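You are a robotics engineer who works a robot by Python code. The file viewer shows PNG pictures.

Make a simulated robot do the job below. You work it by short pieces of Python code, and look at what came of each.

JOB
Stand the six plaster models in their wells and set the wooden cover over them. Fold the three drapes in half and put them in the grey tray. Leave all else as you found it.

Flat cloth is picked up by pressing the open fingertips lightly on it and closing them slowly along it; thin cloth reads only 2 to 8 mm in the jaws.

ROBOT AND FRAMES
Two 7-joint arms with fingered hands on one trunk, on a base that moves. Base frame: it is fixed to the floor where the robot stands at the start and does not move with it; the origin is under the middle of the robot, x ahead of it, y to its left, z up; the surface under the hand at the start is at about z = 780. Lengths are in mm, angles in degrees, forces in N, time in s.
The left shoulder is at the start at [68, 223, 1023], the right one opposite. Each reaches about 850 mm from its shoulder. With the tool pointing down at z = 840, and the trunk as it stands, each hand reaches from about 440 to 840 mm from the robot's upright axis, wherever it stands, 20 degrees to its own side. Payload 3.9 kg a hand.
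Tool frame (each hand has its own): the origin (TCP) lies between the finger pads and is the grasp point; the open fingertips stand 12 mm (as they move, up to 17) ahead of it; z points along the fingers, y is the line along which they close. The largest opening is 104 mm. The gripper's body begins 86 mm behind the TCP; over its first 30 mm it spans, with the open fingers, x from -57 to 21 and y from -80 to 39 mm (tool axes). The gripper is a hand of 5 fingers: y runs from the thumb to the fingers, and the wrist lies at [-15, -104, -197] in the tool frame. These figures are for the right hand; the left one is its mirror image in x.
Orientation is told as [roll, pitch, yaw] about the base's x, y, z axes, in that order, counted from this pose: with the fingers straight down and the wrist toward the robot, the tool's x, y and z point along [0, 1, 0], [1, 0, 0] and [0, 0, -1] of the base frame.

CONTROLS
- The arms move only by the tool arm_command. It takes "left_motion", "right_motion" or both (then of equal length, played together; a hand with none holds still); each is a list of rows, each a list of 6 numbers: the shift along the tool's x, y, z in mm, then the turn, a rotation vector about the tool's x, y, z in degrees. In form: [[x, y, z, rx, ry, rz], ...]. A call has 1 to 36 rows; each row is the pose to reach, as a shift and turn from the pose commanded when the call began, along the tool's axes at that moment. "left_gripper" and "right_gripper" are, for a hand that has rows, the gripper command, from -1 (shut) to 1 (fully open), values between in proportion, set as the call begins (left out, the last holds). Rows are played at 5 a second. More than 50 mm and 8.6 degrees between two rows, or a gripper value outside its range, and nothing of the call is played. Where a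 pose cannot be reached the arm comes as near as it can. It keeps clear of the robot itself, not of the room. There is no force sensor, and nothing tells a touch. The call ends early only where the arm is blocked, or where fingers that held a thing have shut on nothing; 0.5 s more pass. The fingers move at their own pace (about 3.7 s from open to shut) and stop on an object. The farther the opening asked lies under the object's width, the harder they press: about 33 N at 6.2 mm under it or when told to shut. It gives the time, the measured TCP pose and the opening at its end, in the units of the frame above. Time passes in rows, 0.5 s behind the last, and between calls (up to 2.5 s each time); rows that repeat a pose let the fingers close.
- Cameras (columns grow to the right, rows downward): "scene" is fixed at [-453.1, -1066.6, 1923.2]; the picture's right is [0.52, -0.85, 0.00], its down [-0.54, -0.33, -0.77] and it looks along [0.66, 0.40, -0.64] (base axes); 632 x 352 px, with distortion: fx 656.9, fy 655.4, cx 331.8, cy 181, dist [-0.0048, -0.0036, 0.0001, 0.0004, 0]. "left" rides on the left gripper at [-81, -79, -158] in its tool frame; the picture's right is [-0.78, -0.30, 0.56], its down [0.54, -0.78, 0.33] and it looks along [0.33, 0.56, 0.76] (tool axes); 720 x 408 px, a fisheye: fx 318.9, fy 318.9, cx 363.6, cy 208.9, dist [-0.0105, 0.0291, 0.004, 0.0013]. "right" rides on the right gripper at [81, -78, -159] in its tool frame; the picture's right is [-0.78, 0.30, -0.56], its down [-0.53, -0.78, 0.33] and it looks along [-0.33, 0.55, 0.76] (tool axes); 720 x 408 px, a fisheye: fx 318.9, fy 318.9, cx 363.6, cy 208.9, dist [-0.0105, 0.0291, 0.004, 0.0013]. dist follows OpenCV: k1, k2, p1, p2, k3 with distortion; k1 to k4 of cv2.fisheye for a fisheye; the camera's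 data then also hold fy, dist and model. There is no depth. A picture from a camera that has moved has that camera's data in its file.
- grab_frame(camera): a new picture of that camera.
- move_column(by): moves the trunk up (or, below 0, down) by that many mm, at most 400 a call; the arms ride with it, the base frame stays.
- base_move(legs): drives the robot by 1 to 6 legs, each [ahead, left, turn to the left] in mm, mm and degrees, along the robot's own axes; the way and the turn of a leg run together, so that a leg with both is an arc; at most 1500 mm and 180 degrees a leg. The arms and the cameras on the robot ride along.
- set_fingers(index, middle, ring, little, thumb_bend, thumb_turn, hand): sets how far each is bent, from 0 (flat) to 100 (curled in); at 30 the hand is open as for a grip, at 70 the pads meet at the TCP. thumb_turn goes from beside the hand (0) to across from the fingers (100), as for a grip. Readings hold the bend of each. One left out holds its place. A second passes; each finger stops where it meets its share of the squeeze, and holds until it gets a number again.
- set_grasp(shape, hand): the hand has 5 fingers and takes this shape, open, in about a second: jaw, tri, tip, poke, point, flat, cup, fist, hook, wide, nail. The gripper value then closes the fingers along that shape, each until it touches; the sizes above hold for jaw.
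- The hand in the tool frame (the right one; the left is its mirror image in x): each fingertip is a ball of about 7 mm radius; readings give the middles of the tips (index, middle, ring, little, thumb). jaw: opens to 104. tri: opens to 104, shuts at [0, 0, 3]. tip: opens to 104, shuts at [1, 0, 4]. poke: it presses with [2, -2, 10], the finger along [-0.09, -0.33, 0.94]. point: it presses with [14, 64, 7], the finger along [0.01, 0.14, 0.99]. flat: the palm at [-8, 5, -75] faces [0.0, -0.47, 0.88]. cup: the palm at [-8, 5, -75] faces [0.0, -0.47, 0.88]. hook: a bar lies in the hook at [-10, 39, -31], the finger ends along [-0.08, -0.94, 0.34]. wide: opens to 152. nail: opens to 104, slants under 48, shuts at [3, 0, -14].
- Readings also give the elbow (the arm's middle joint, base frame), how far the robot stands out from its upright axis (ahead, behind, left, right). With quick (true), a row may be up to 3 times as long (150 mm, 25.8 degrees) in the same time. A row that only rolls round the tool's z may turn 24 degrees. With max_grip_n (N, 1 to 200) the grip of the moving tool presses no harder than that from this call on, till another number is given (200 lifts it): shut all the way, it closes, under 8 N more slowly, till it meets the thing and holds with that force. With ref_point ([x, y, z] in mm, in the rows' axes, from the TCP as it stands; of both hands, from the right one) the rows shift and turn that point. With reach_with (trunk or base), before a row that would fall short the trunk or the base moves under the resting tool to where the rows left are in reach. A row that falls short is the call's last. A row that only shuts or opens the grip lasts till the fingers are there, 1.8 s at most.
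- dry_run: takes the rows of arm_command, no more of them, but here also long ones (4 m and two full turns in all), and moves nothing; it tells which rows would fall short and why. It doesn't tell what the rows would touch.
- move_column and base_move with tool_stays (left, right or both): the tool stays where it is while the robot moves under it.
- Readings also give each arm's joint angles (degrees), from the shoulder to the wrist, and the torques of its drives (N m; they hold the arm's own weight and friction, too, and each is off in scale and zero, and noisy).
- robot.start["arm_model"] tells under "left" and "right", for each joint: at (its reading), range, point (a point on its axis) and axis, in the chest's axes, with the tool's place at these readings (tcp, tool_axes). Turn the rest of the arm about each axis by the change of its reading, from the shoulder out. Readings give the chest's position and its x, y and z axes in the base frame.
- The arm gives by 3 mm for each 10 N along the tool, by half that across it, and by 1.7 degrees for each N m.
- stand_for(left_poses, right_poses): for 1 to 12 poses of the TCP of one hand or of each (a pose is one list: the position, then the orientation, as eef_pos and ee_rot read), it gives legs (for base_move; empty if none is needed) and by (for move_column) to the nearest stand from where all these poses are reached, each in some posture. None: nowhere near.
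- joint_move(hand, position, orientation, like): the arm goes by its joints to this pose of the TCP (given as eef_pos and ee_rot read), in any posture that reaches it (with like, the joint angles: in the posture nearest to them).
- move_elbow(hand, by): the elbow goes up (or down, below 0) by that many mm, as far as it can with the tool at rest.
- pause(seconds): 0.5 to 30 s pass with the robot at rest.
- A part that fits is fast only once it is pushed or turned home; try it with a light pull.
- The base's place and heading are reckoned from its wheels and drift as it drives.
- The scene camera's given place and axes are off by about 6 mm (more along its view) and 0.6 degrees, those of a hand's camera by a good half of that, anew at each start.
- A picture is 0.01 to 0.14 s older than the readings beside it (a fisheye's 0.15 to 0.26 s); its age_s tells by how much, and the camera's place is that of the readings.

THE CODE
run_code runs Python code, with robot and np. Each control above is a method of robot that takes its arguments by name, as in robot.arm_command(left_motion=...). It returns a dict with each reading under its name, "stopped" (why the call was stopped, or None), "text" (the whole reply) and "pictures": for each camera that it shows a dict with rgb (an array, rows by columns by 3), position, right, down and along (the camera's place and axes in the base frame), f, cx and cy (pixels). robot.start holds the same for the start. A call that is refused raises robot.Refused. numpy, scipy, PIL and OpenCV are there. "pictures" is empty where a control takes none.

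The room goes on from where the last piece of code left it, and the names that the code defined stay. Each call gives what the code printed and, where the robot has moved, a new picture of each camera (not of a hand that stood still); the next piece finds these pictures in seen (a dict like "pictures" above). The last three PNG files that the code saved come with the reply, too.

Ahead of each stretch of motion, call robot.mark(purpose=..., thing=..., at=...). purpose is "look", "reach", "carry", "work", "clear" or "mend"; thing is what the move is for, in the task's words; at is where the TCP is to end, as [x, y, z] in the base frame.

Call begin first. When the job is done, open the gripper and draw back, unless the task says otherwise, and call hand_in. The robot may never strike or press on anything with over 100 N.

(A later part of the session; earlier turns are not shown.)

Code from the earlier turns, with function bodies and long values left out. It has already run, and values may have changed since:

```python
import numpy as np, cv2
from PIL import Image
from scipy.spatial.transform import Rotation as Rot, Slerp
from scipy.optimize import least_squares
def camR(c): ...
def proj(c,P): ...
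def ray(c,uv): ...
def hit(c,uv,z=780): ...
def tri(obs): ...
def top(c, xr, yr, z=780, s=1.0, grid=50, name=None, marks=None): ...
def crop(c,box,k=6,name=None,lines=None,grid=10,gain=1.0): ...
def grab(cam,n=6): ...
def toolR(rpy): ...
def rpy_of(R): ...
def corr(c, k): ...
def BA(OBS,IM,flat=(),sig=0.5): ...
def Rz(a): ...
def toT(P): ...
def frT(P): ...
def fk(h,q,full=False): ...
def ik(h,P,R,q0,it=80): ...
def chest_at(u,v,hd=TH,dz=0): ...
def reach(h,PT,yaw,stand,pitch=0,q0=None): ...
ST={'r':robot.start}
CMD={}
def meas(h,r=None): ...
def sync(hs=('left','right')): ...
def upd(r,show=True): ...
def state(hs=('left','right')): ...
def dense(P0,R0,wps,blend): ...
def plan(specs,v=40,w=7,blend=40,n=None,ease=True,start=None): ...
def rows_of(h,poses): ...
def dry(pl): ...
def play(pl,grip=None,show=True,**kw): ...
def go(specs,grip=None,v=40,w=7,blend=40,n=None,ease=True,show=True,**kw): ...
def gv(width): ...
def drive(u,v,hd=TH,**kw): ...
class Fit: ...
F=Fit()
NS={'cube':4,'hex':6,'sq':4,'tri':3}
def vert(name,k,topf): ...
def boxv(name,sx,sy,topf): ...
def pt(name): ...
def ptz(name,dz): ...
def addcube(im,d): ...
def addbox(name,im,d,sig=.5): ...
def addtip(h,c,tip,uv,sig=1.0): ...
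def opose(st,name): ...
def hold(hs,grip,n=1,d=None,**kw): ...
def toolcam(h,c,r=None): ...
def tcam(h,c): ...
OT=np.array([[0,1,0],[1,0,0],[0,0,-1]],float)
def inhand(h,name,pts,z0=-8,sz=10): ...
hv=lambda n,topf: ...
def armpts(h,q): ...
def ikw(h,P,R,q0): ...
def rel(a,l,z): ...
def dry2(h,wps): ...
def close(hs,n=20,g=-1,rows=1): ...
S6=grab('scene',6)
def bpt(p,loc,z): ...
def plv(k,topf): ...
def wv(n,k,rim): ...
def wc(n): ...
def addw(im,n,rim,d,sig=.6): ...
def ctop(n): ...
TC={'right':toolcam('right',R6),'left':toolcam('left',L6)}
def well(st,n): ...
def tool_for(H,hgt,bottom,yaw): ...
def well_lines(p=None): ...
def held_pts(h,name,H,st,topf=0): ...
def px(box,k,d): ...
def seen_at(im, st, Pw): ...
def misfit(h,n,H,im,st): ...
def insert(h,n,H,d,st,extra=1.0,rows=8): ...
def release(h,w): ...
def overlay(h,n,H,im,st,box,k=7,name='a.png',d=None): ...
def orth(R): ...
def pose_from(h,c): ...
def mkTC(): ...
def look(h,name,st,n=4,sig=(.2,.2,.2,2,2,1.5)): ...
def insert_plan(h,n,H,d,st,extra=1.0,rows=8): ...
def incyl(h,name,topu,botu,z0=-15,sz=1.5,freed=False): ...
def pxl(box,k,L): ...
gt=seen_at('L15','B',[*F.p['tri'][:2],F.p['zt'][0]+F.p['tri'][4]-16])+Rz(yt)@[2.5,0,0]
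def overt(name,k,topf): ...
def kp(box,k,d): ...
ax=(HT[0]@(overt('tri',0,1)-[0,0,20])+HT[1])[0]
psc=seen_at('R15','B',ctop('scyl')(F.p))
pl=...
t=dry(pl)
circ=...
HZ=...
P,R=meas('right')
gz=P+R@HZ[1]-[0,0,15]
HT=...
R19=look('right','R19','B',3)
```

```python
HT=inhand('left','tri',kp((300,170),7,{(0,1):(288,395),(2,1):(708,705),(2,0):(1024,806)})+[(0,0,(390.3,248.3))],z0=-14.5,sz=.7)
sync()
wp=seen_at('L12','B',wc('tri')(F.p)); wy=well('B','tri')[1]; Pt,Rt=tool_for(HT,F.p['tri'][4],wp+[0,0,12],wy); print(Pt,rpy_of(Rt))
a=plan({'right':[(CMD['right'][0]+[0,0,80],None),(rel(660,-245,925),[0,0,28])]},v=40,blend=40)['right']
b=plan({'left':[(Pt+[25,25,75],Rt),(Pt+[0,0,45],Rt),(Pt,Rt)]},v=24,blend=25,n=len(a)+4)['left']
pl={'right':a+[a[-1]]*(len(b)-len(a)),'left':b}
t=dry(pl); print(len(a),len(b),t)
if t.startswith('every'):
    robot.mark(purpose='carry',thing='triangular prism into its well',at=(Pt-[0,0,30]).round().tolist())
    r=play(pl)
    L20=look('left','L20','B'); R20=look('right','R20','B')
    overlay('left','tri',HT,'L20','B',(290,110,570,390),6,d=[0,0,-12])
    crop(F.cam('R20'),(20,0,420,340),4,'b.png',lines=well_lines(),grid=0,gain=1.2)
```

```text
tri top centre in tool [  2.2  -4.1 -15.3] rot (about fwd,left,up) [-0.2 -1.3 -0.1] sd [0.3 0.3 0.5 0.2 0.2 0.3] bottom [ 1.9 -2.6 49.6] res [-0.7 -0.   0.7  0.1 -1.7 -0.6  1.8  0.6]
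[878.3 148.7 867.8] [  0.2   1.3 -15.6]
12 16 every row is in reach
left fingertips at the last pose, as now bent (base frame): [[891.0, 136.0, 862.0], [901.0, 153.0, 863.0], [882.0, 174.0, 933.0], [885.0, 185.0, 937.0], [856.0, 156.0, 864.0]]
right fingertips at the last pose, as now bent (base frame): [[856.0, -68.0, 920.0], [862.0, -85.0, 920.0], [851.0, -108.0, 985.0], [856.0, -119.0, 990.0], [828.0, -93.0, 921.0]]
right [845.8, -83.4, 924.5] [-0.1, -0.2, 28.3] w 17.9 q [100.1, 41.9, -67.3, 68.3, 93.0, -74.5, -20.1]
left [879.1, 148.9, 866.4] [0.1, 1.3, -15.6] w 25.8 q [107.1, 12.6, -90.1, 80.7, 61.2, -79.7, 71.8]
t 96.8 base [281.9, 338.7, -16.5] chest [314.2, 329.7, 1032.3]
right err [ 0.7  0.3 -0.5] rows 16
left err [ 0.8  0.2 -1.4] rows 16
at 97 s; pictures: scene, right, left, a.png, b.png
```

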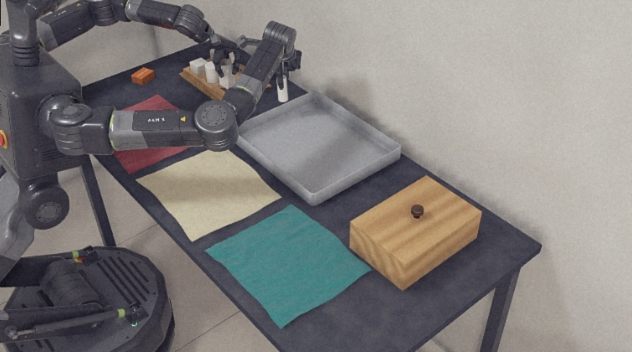

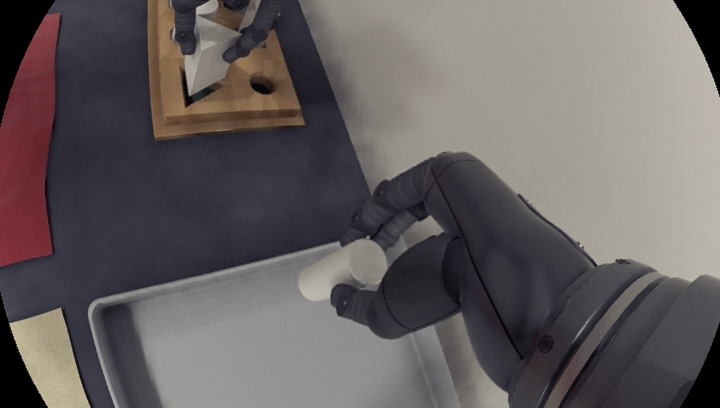

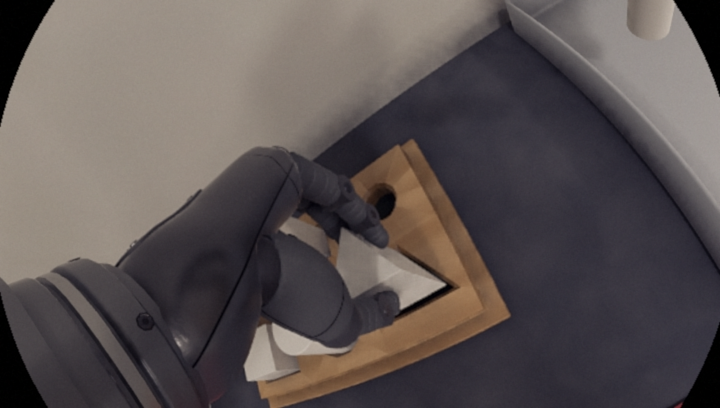

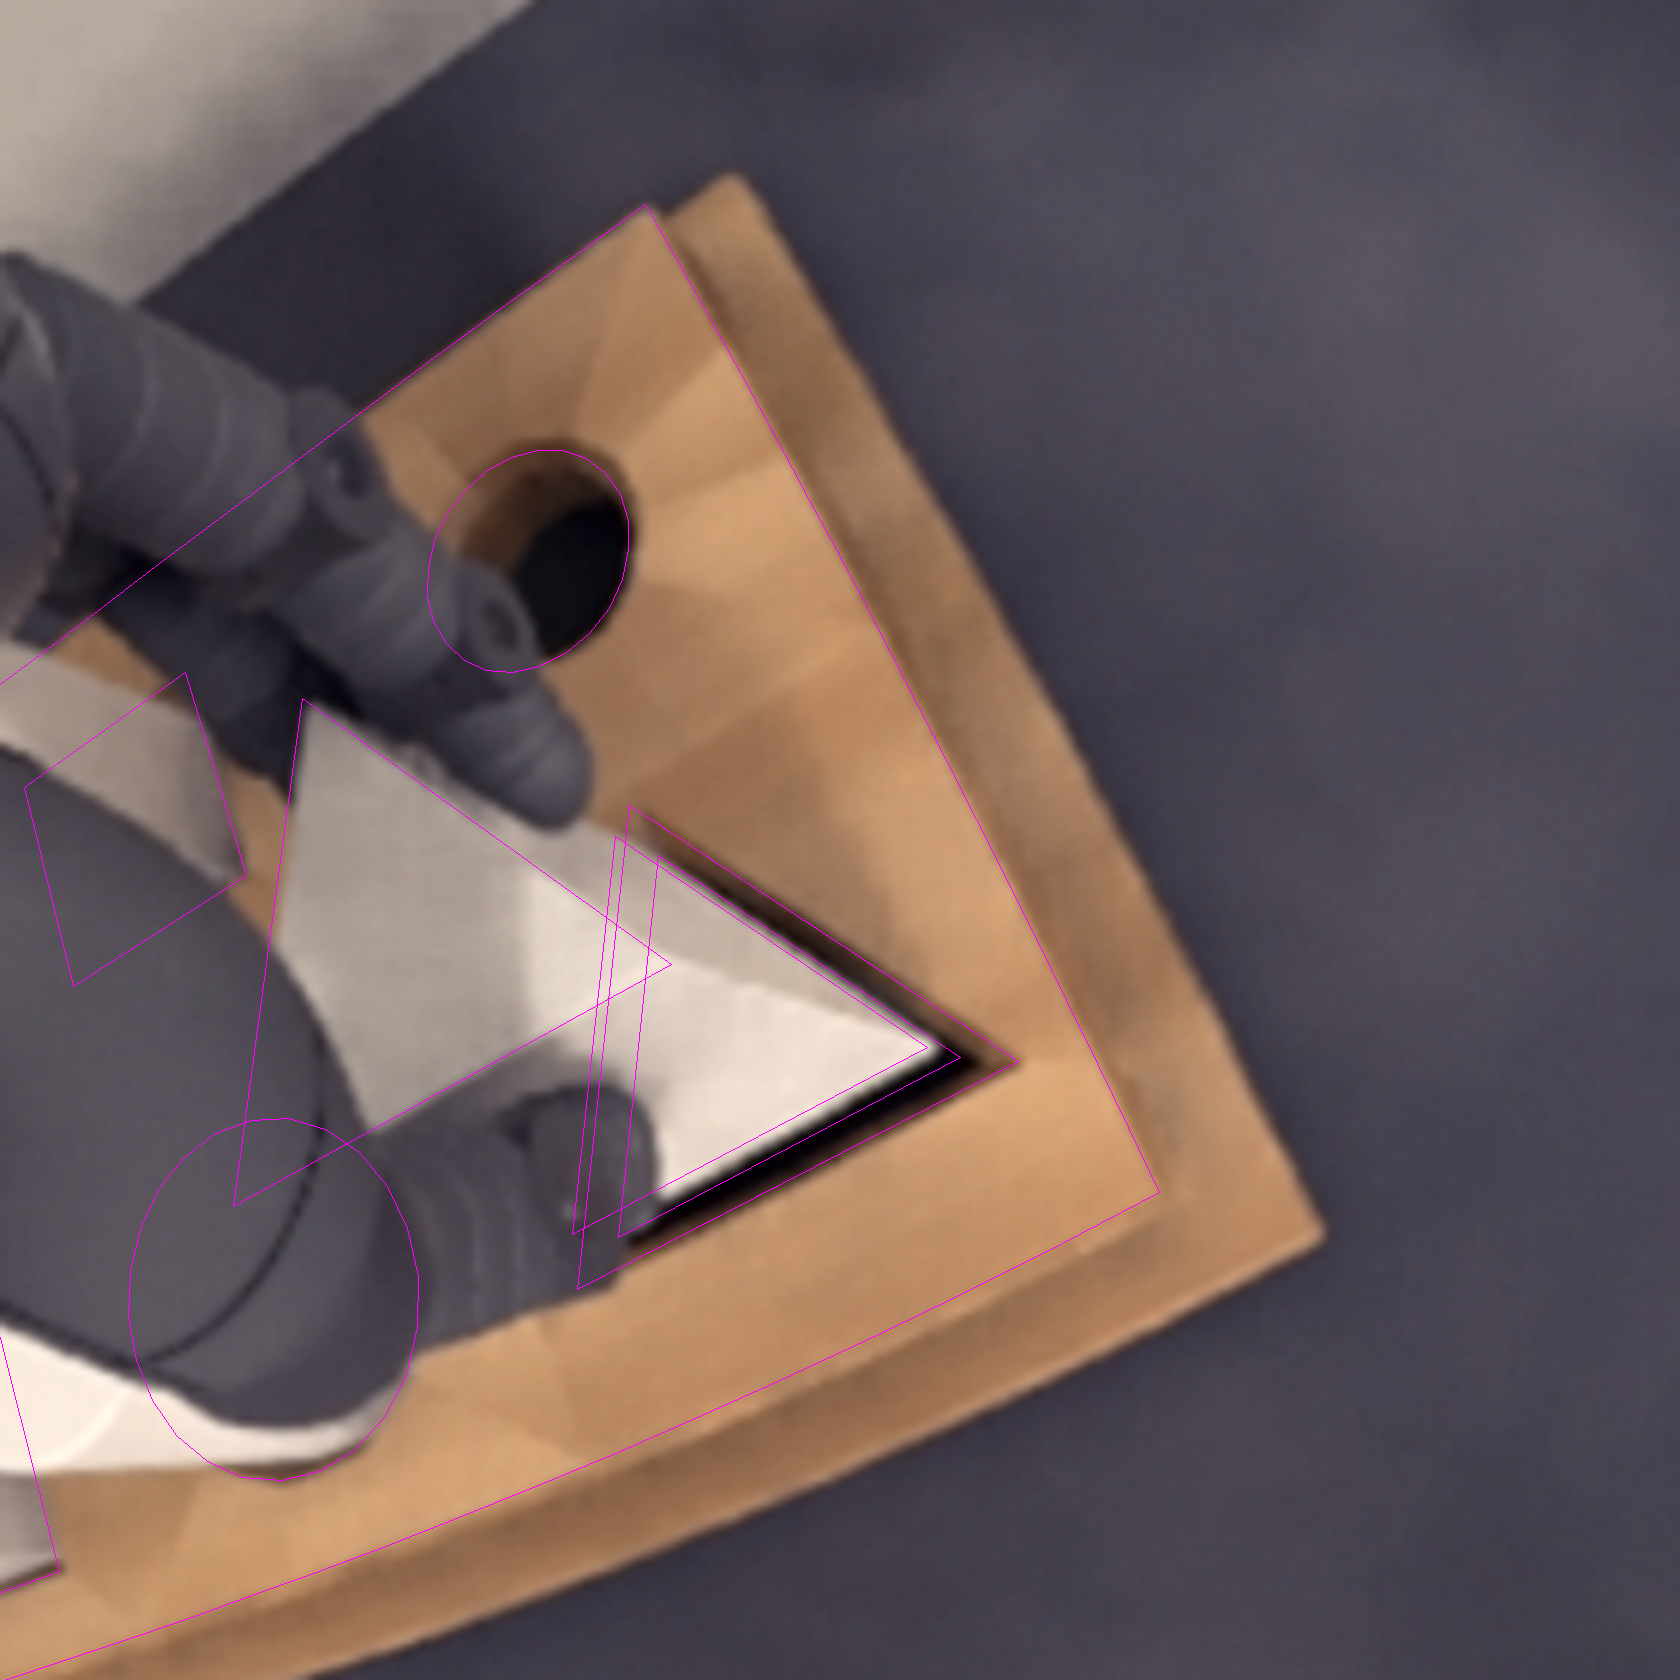

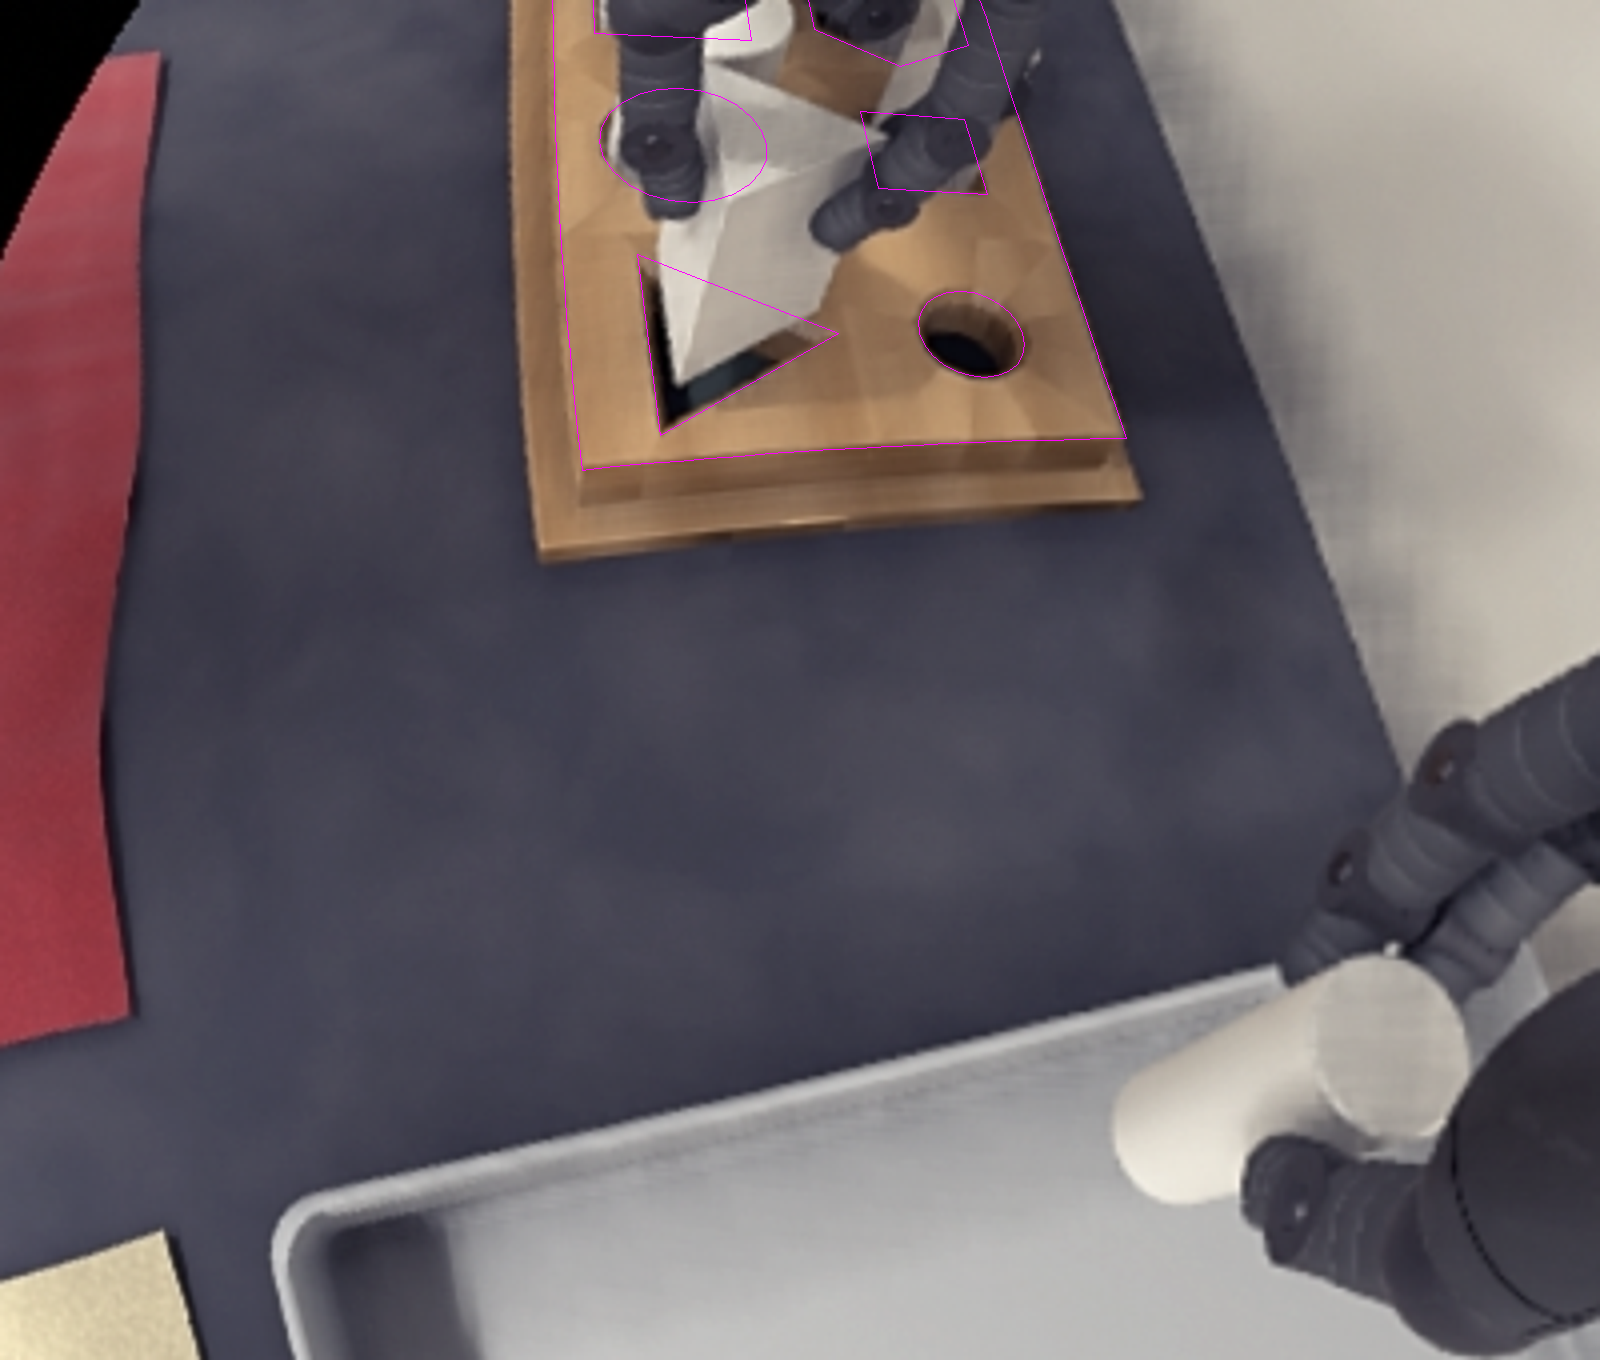

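```python
def inhand2(h,name,pts,edges,z0,sz):
    V=np.array([overt(name,k,t) for k,t,uv in pts]); UV=np.array([uv for k,t,uv in pts]); c=TC[h]
    def T(x): return OT@Rot.from_rotvec(np.radians(x[3:])).as_matrix(),x[:3]
    def res(x):
        R,t=T(x); e=[]
        for a,b,uv in edges:
            A=R@overt(name,*a)+t-c['position']; B=R@overt(name,*b)+t-c['position']; n=np.cross(A,B); e.append(ray(c,uv)[0]@n/np.linalg.norm(n)*c['f']/.3)
        return np.r_[((proj(c,V@R.T+t)-UV)/.6).ravel(),e,(x[2]-z0)/sz,x[3:]/15]
    o=least_squares(res,[0,0,z0,0,0,0]); R,t=T(o.x); print(name,'top',t,'rot',o.x[3:],'bottom',R@[0,0,-F.p[name][4]]+t,'res',o.fun); return R,t
bx=(290,110); q=lambda u,v:pxl(bx,6,[(u,v)])[0]
HT=inhand2('left','tri',kp(bx,6,{(0,1):(303,698),(2,1):(672,962),(2,0):(947,1050)}),[((1,0),(2,0),q(668,1200)),((1,1),(2,1),q(385,1130)),((0,1),(1,1),q(277,935)),((0,0),(2,0),q(700,880))],-14.5,.7)
addw('L20','tri',1,px(bx,6,{2:(1024,1062),0:(634,803)})); addbox('board','L20',px(bx,6,{'TFR':(648,203)})); F.add('L20',plv('FR',1),q(735,168),tag='pl'); F.add('L20',plv('NR',1),q(1327,1236),tag='pl'); addw('L20','cube',1,px(bx,6,{2:(62,1574)}))
F.solve(free=['imL20'],only=['L20']); F.show('imL20')
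d=misfit('left','tri',HT,'L20','B')
if np.abs(d[:2]).max()<4:
    r=play({'left':insert_plan('left','tri',HT,d,'B')})
    L21=look('left','L21','B',3); F.p['imL21']=F.p['imL20'].copy(); overlay('left','tri',HT,'L21','B',(300,170,500,350),6)
```

```text
tri top [  1.8  -4.4 -15.3] rot [-1.9 -0.3  0.2] bottom [-0.4 -4.  49.7] res [ 1.5  0.9 -0.4  0.3  0.1 -1.1  0.1  0.3 -0.  -0.4 -1.1 -0.1 -0.   0. ]
L20 n 6 rms 0.27 []
imL20 [-0.05, 0.02, -0.03, -0.48, 0.44, 0.87] +- [0.16, 0.17, 0.12, 0.84, 0.78, 0.62]
well - bottom [  1.3   1.7 -10.4] object rpy [ -1.9   1.  -15.4] well yaw -15.6
left [879.6, 149.1, 838.3] [2.2, 0.2, -15.6] w 25.5 q [104.9, 11.8, -92.2, 81.1, 57.5, -79.1, 73.5]
t 98.9 base [281.9, 338.7, -16.5] chest [314.2, 329.5, 1032.3]
left err [ 0.6 -0.   0.4] rows 8
at 99 s; pictures: scene, left, a.png
```

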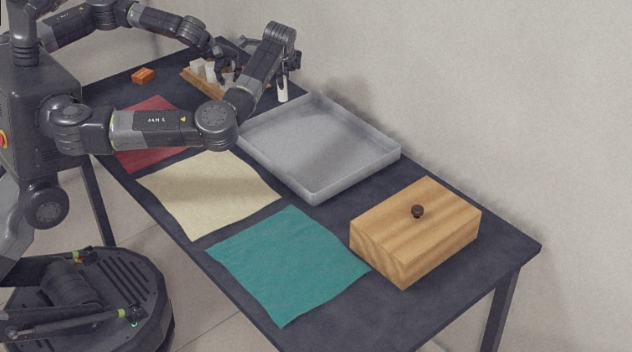

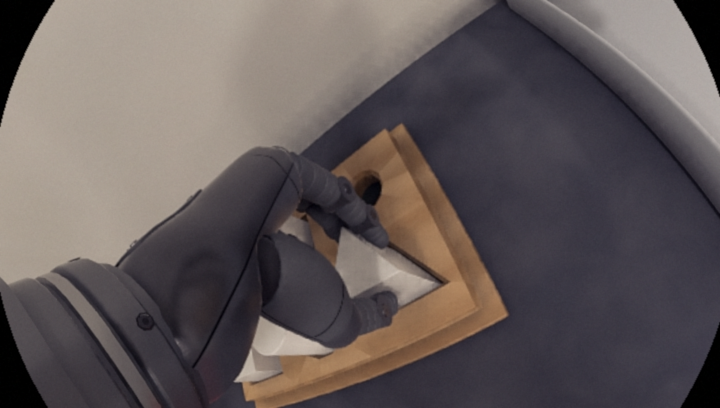

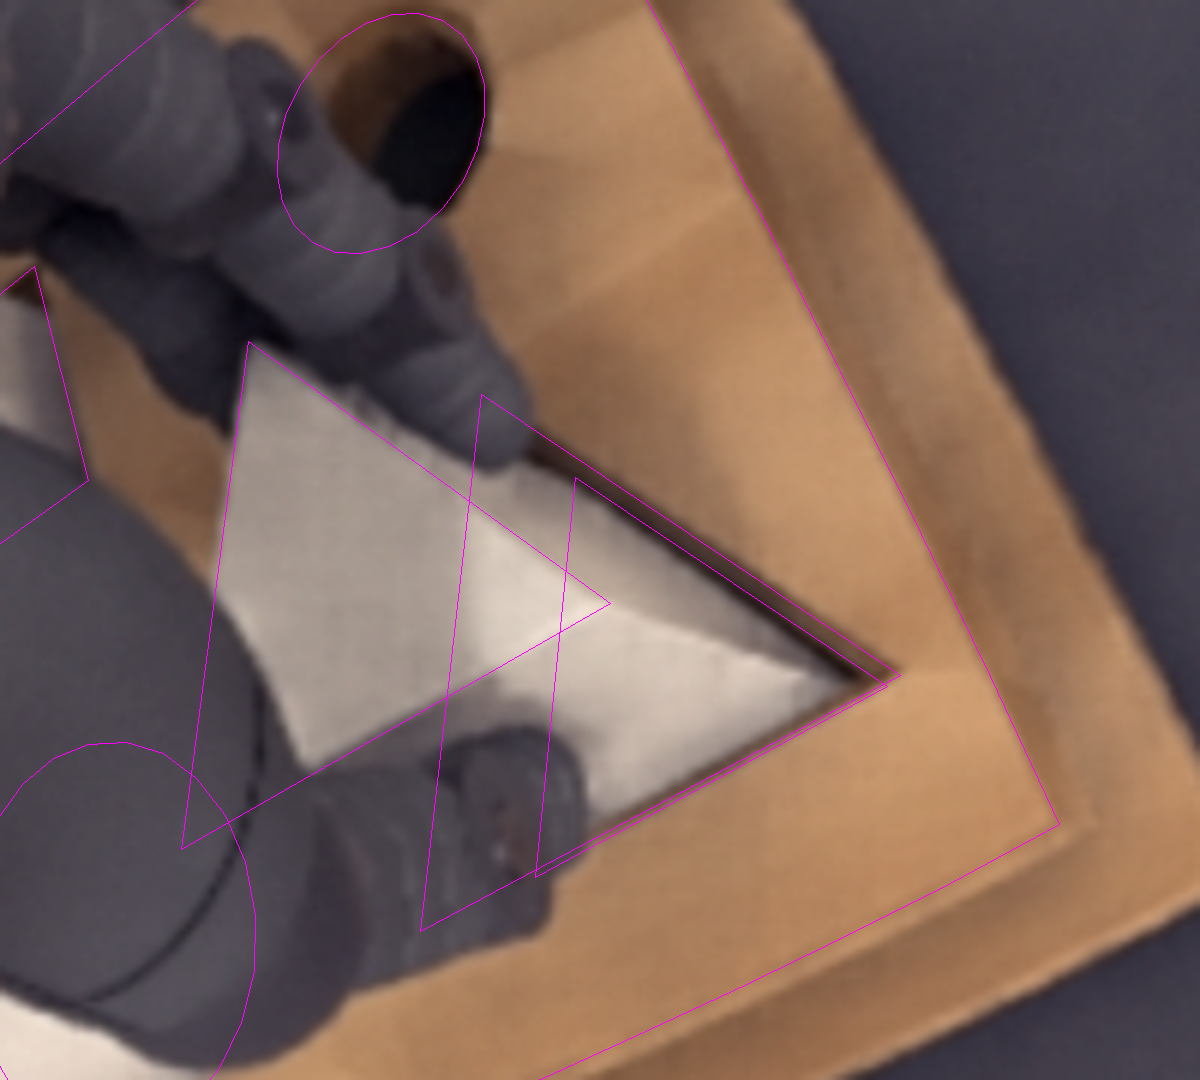

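```python
robot.mark(purpose='clear',thing='triangular prism',at=rel(600,340,945).round().tolist())
r=release('left',54); print(r['left_fingertips'])
HZ=incyl('right','scyl',pxl((20,0),4,[(1383,955),(1440,985),(1468,1050),(1440,1122),(1390,1138),(1330,1095),(1313,1030)]),pxl((20,0),4,[(1135,1075),(1112,1125),(1135,1185),(1185,1204)]),z0=-14.8,sz=.7)
sync()
wp=seen_at('R12','B',wc('scyl')(F.p)); Pz,Rz_=tool_for(HZ,F.p['scyl'][3],wp+[0,0,12],28); print(Pz,rpy_of(Rz_))
a=plan({'left':[(CMD['left'][0]+[0,0,100],None),(rel(600,340,945),[0,0,-17])]},v=40,blend=45)['left']
b=plan({'right':[(Pz+[0,0,45],Rz_),(Pz,Rz_)]},v=24,blend=30)['right']
b=[CMD['right']]*4+b; N=max(len(a),len(b))
pl={'left':a+[a[-1]]*(N-len(a)),'right':b+[b[-1]]*(N-len(b))}
t=dry(pl); print(len(a),len(b),t)
if t.startswith('every'):
    robot.mark(purpose='carry',thing='thin cylinder into its well',at=(Pz-[0,0,30]).round().tolist())
    r=play(pl)
    L22=look('left','L22','B'); R22=look('right','R22','B')
    overlay('right','scyl',HZ,'R22','B',(160,140,420,408),7,d=[0,0,-12])
```

```text
left [879.6, 149.1, 838.6] [2.2, 0.2, -15.6] w 54.3 q [104.9, 11.8, -92.2, 81.1, 57.5, -79.1, 73.4]
t 100.6 base [281.9, 338.7, -16.5] chest [314.1, 329.6, 1032.3]
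[[-9.0, 34.3, 3.6], [8.3, 34.4, 4.2], [24.8, -6.7, -55.6], [36.2, -7.8, -62.7], [0.0, -35.2, 3.0]]
scyl top centre [ -0.    1.1 -13.5] rot [-1.3  1.4] dia 27.9 bottom [-1.7 -0.8 61.4] res [-0.2 -0.1 -0.2 -0.5  0.1 -0.  -0.5  0.1 -0.2  0.1 -0. ]
[952.1 129.6 879. ] [ 1.3 -1.4 28. ]
13 18 every row is in reach
left fingertips at the last pose, as now bent (base frame): [[984.0, 476.0, 940.0], [989.0, 492.0, 940.0], [955.0, 520.0, 1000.0], [957.0, 531.0, 1007.0], [921.0, 505.0, 941.0]]
right fingertips at the last pose, as now bent (base frame): [[963.0, 144.0, 875.0], [970.0, 129.0, 874.0], [959.0, 103.0, 943.0], [964.0, 92.0, 948.0], [935.0, 120.0, 875.0]]
left [954.3, 494.1, 943.9] [0.1, 0.2, -17.3] w 54.3 q [111.4, 61.2, -82.2, 94.1, 75.9, -74.9, 33.3]
right [952.6, 129.1, 878.7] [1.5, -1.5, 27.9] w 18.2 q [99.6, 12.5, -74.0, 53.1, 84.0, -62.9, -5.6]
t 105.3 base [281.9, 338.7, -16.5] chest [314.3, 332.3, 1033.2]
left err [ 0.5 -0.2 -1.1] rows 18
right err [ 0.5 -0.5 -0.3] rows 18
at 105 s; pictures: scene, right, left, a.png
```

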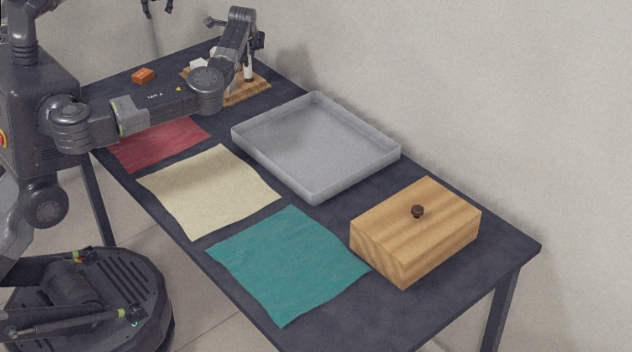

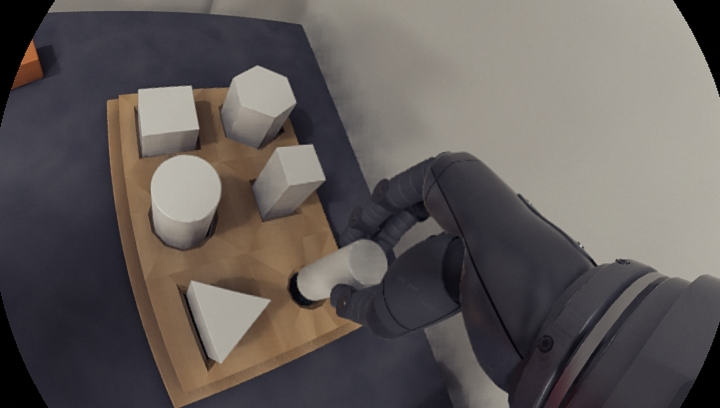

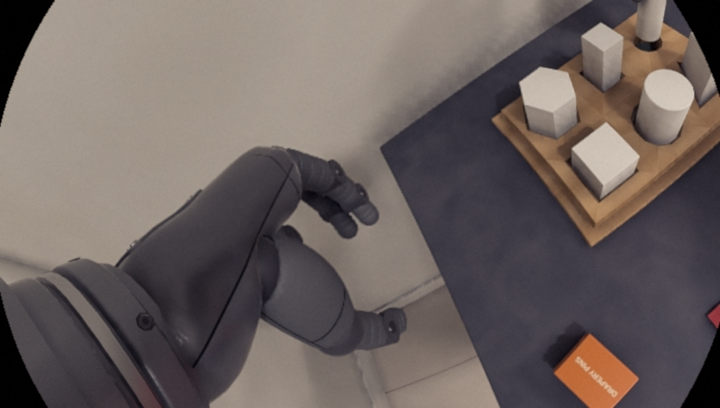

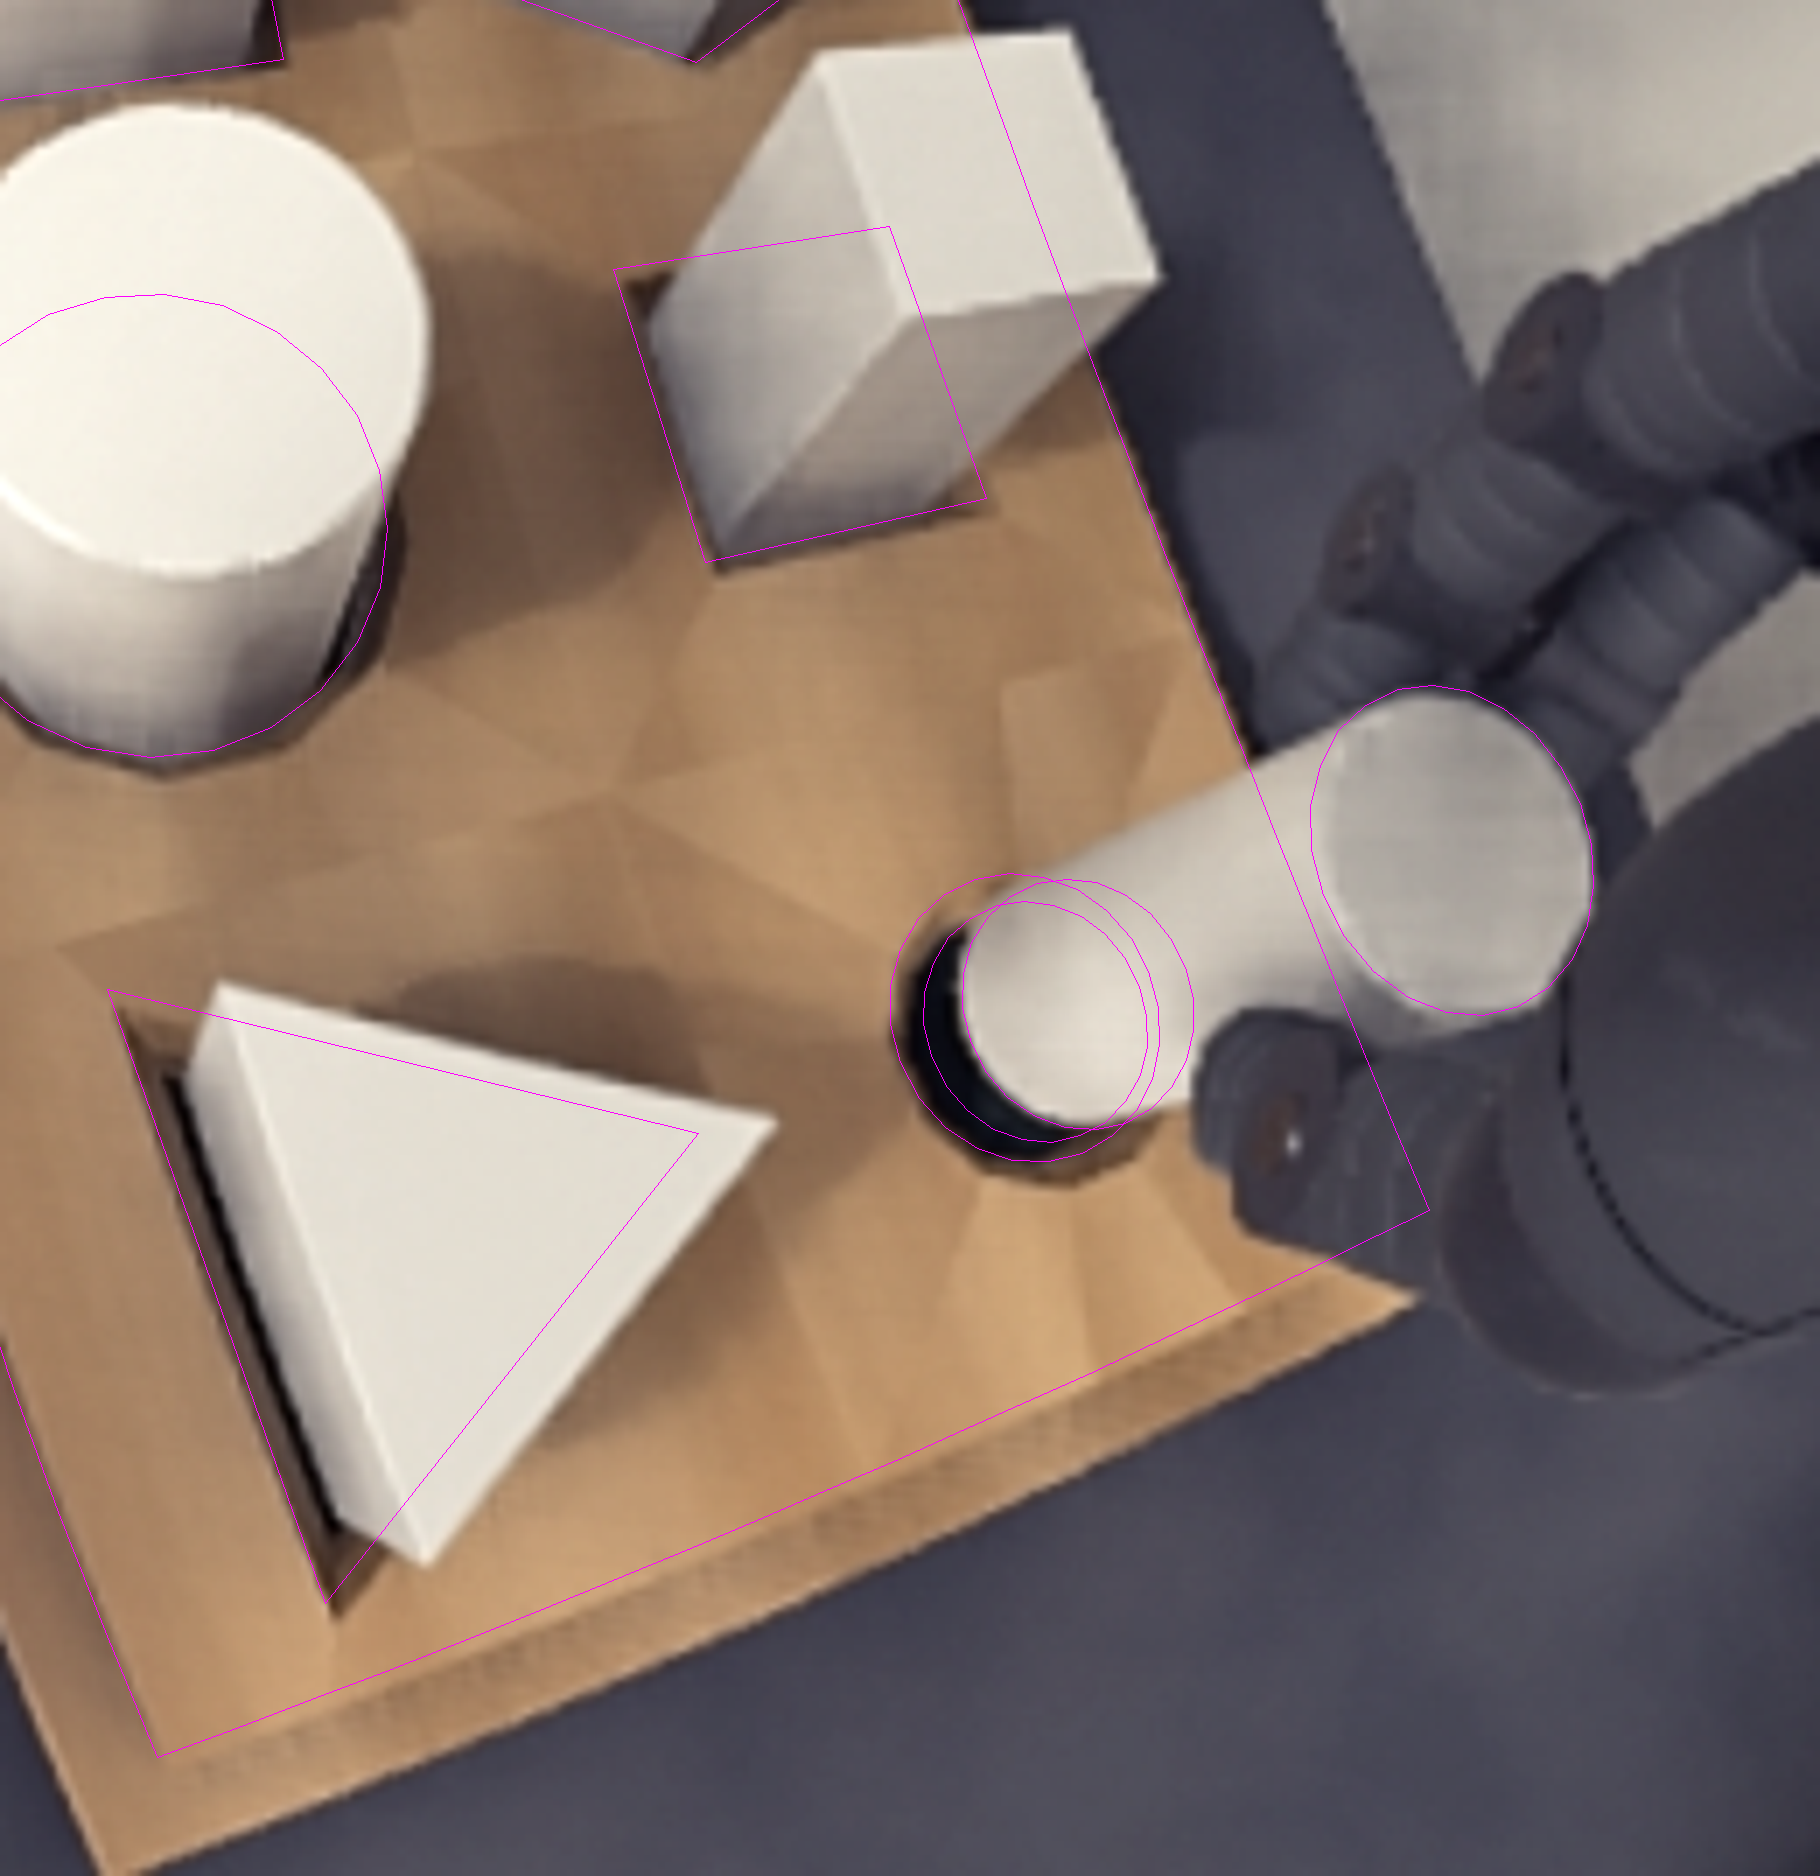

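```python
bx=(160,140)
addw('R22','sq',1,px(bx,7,{1:(620,282),2:(715,580),3:(1000,513)})); addw('R22','tri',1,px(bx,7,{1:(115,1000),2:(335,1624)})); addw('R22','cube',1,px(bx,7,{3:(290,65)})); addw('R22','hex',1,px(bx,7,{3:(703,68)}))
F.add('R22',wc('scyl'),px(bx,7,{0:(1036,1032)})[0],1,tag='wscyl')
F.solve(free=['imR22'],only=['R22']); F.show('imR22')
HZ=incyl('right','scyl',pxl(bx,7,[(1430,693),(1530,735),(1592,870),(1560,985),(1480,1020),(1360,960),(1322,840)]),pxl(bx,7,[(1000,900),(958,990),(990,1085),(1090,1128)]),z0=-14.5,sz=.7)
d=misfit('right','scyl',HZ,'R22','B')
if np.abs(d[:2]).max()<4:
    r=play({'right':insert_plan('right','scyl',HZ,d,'B')})
    R23=look('right','R23','B',3); F.p['imR23']=F.p['imR22'].copy(); overlay('right','scyl',HZ,'R23','B',(240,190,420,350),6)
```

```text
R22 n 8 rms 9.21 [('whex3r', [-34.8, -11.8])]
imR22 [-0.18, 0.06, 0.09, -1.16, -1.02, 0.52] +- [0.23, 0.19, 0.17, 0.91, 1.15, 0.8]
scyl top centre [ -0.5   0.6 -13.7] rot [-0.3  1.4] dia 28.1 bottom [-0.9 -1.2 61.1] res [ 0.  -0.1 -0.3 -0.  -0.1  0.2 -0.4  0.  -0.2  0.1 -0.1]
well - bottom [ -0.6  -1.5 -11. ] object rpy [ 1.2 -0.1 28. ] well yaw -15.6
right [951.4, 128.5, 849.9] [0.3, -1.2, 27.9] w 18.2 q [96.9, 13.3, -75.0, 55.2, 81.4, -60.5, -4.7]
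t 107.3 base [281.9, 338.7, -16.5] chest [314.4, 332.5, 1033.2]
right err [-0.1 -0.5  0.4] rows 8
at 107 s; pictures: scene, right, a.png
```

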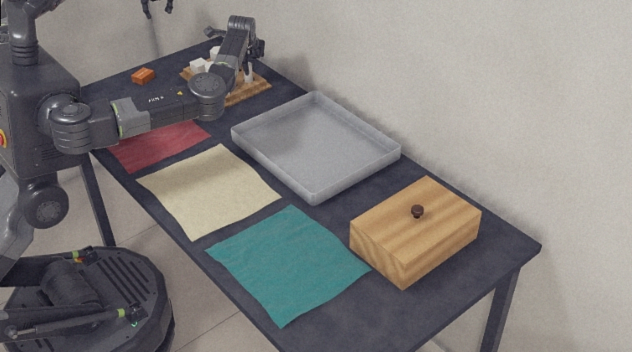

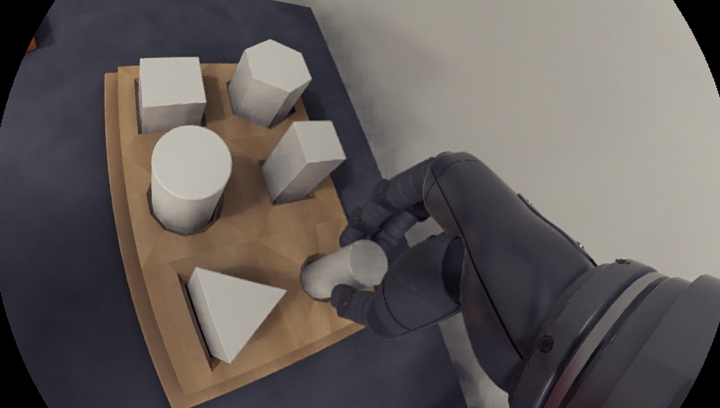

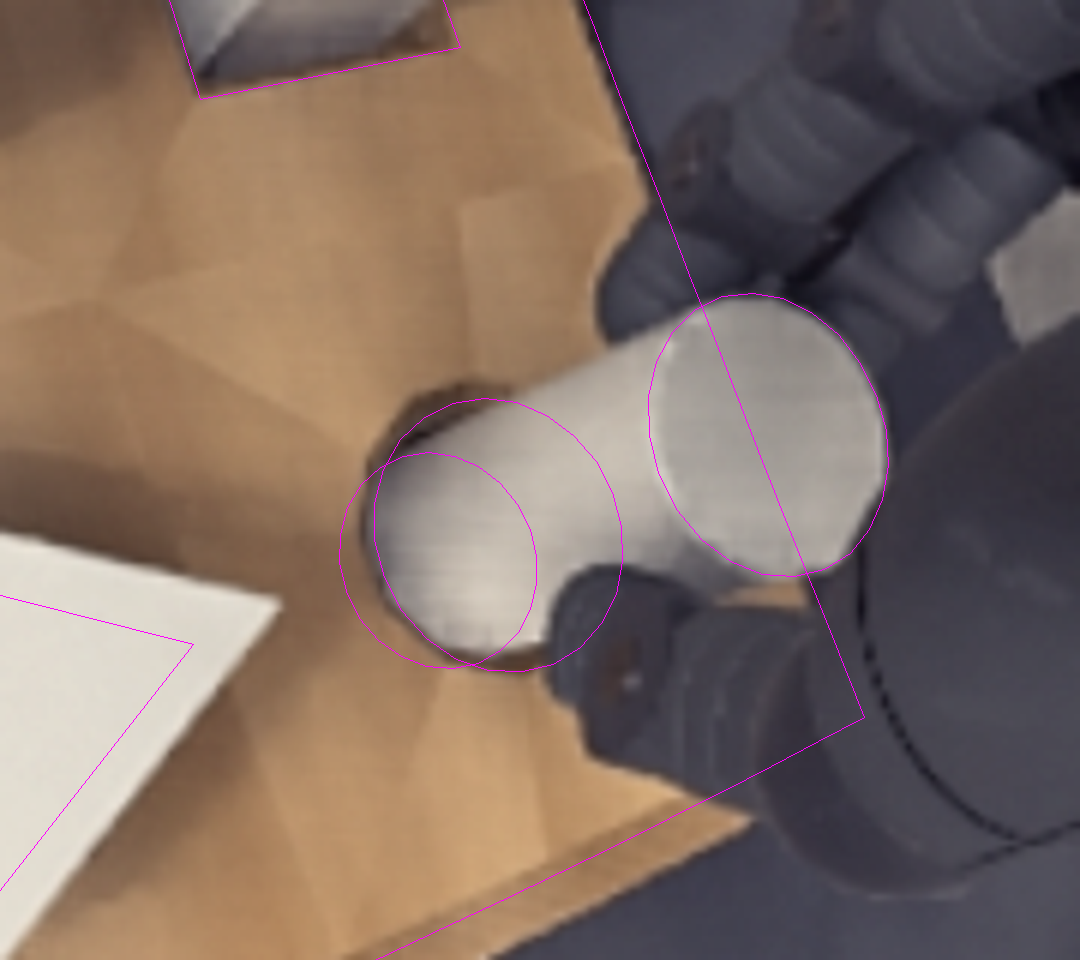

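```python
F.obs=[o for o in F.obs if not (o[0]=='R22' and o[4]=='whex3r')]
robot.mark(purpose='clear',thing='thin cylinder',at=(CMD['right'][0]+[0,0,100]).round().tolist())
r=release('right',44)
x,y,a,l,w,hh=F.p['cover']; print(F.p['cover']); kz=F.p['zt'][0]+hh
Ls=[circ([x,y,kz],7),circ([x,y,kz+15],15),circ([x,y,kz+26],15)]
A=crop(F.cam('R1'),(355,130,405,180),16,lines=Ls,grid=0,gain=1.6); Bq=crop(corr(S6,F.p['calscene']),(397,190,437,230),20,lines=Ls,grid=0,gain=1.6)
im=Image.new('RGB',(1600,800)); im.paste(A,(0,0)); im.paste(Bq,(800,0)); im.save('a.png')
for l_,yw in [(-330,-45),(-400,-35),(-400,-45)]:
    print(l_,yw,*reach('right',[763,-437,900],yw,(170,-437-l_),q0=[100,45,-65,90,60,-80,60]))
for v_,yw in [(400,45),(370,55),(370,45)]:
    print(v_,yw,*reach('right',[831,478,900],yw,(170,v_),q0=[99,10,-75,60,80,-65,0]))
```

```text
right [951.3, 129.4, 849.7] [0.3, -1.2, 27.9] w 42.9 q [97.0, 13.1, -75.0, 55.1, 81.3, -60.5, -4.6]
t 109.0 base [281.9, 338.7, -16.5] chest [314.2, 332.5, 1033.2]
[ 602.7 -641.7  -17.   257.9  177.7   87.5]
-330 -45 [  98.7   50.3  -72.5   97.4   51.8 -103.2   82. ] 0.08209384247707
-400 -35 [ 96.9  60.5 -70.   95.6  54.7 -90.9  64.4] 0.009209700032969526
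-400 -45 [ 97.9  57.7 -71.3  94.3  52.2 -97.1  73.6] 0.025484497924759313
400 45 [102.7   3.4 -75.4  55.7  78.1 -65.8   7. ] 0.07377954635463092
370 55 [102.8  -3.2 -72.9  44.6  83.9 -66.   -8.9] 0.015021897132045683
370 45 [103.4  -1.9 -75.6  50.   77.8 -65.2   6.7] 0.007723323380484638
at 109 s; pictures: scene, right, a.png
```

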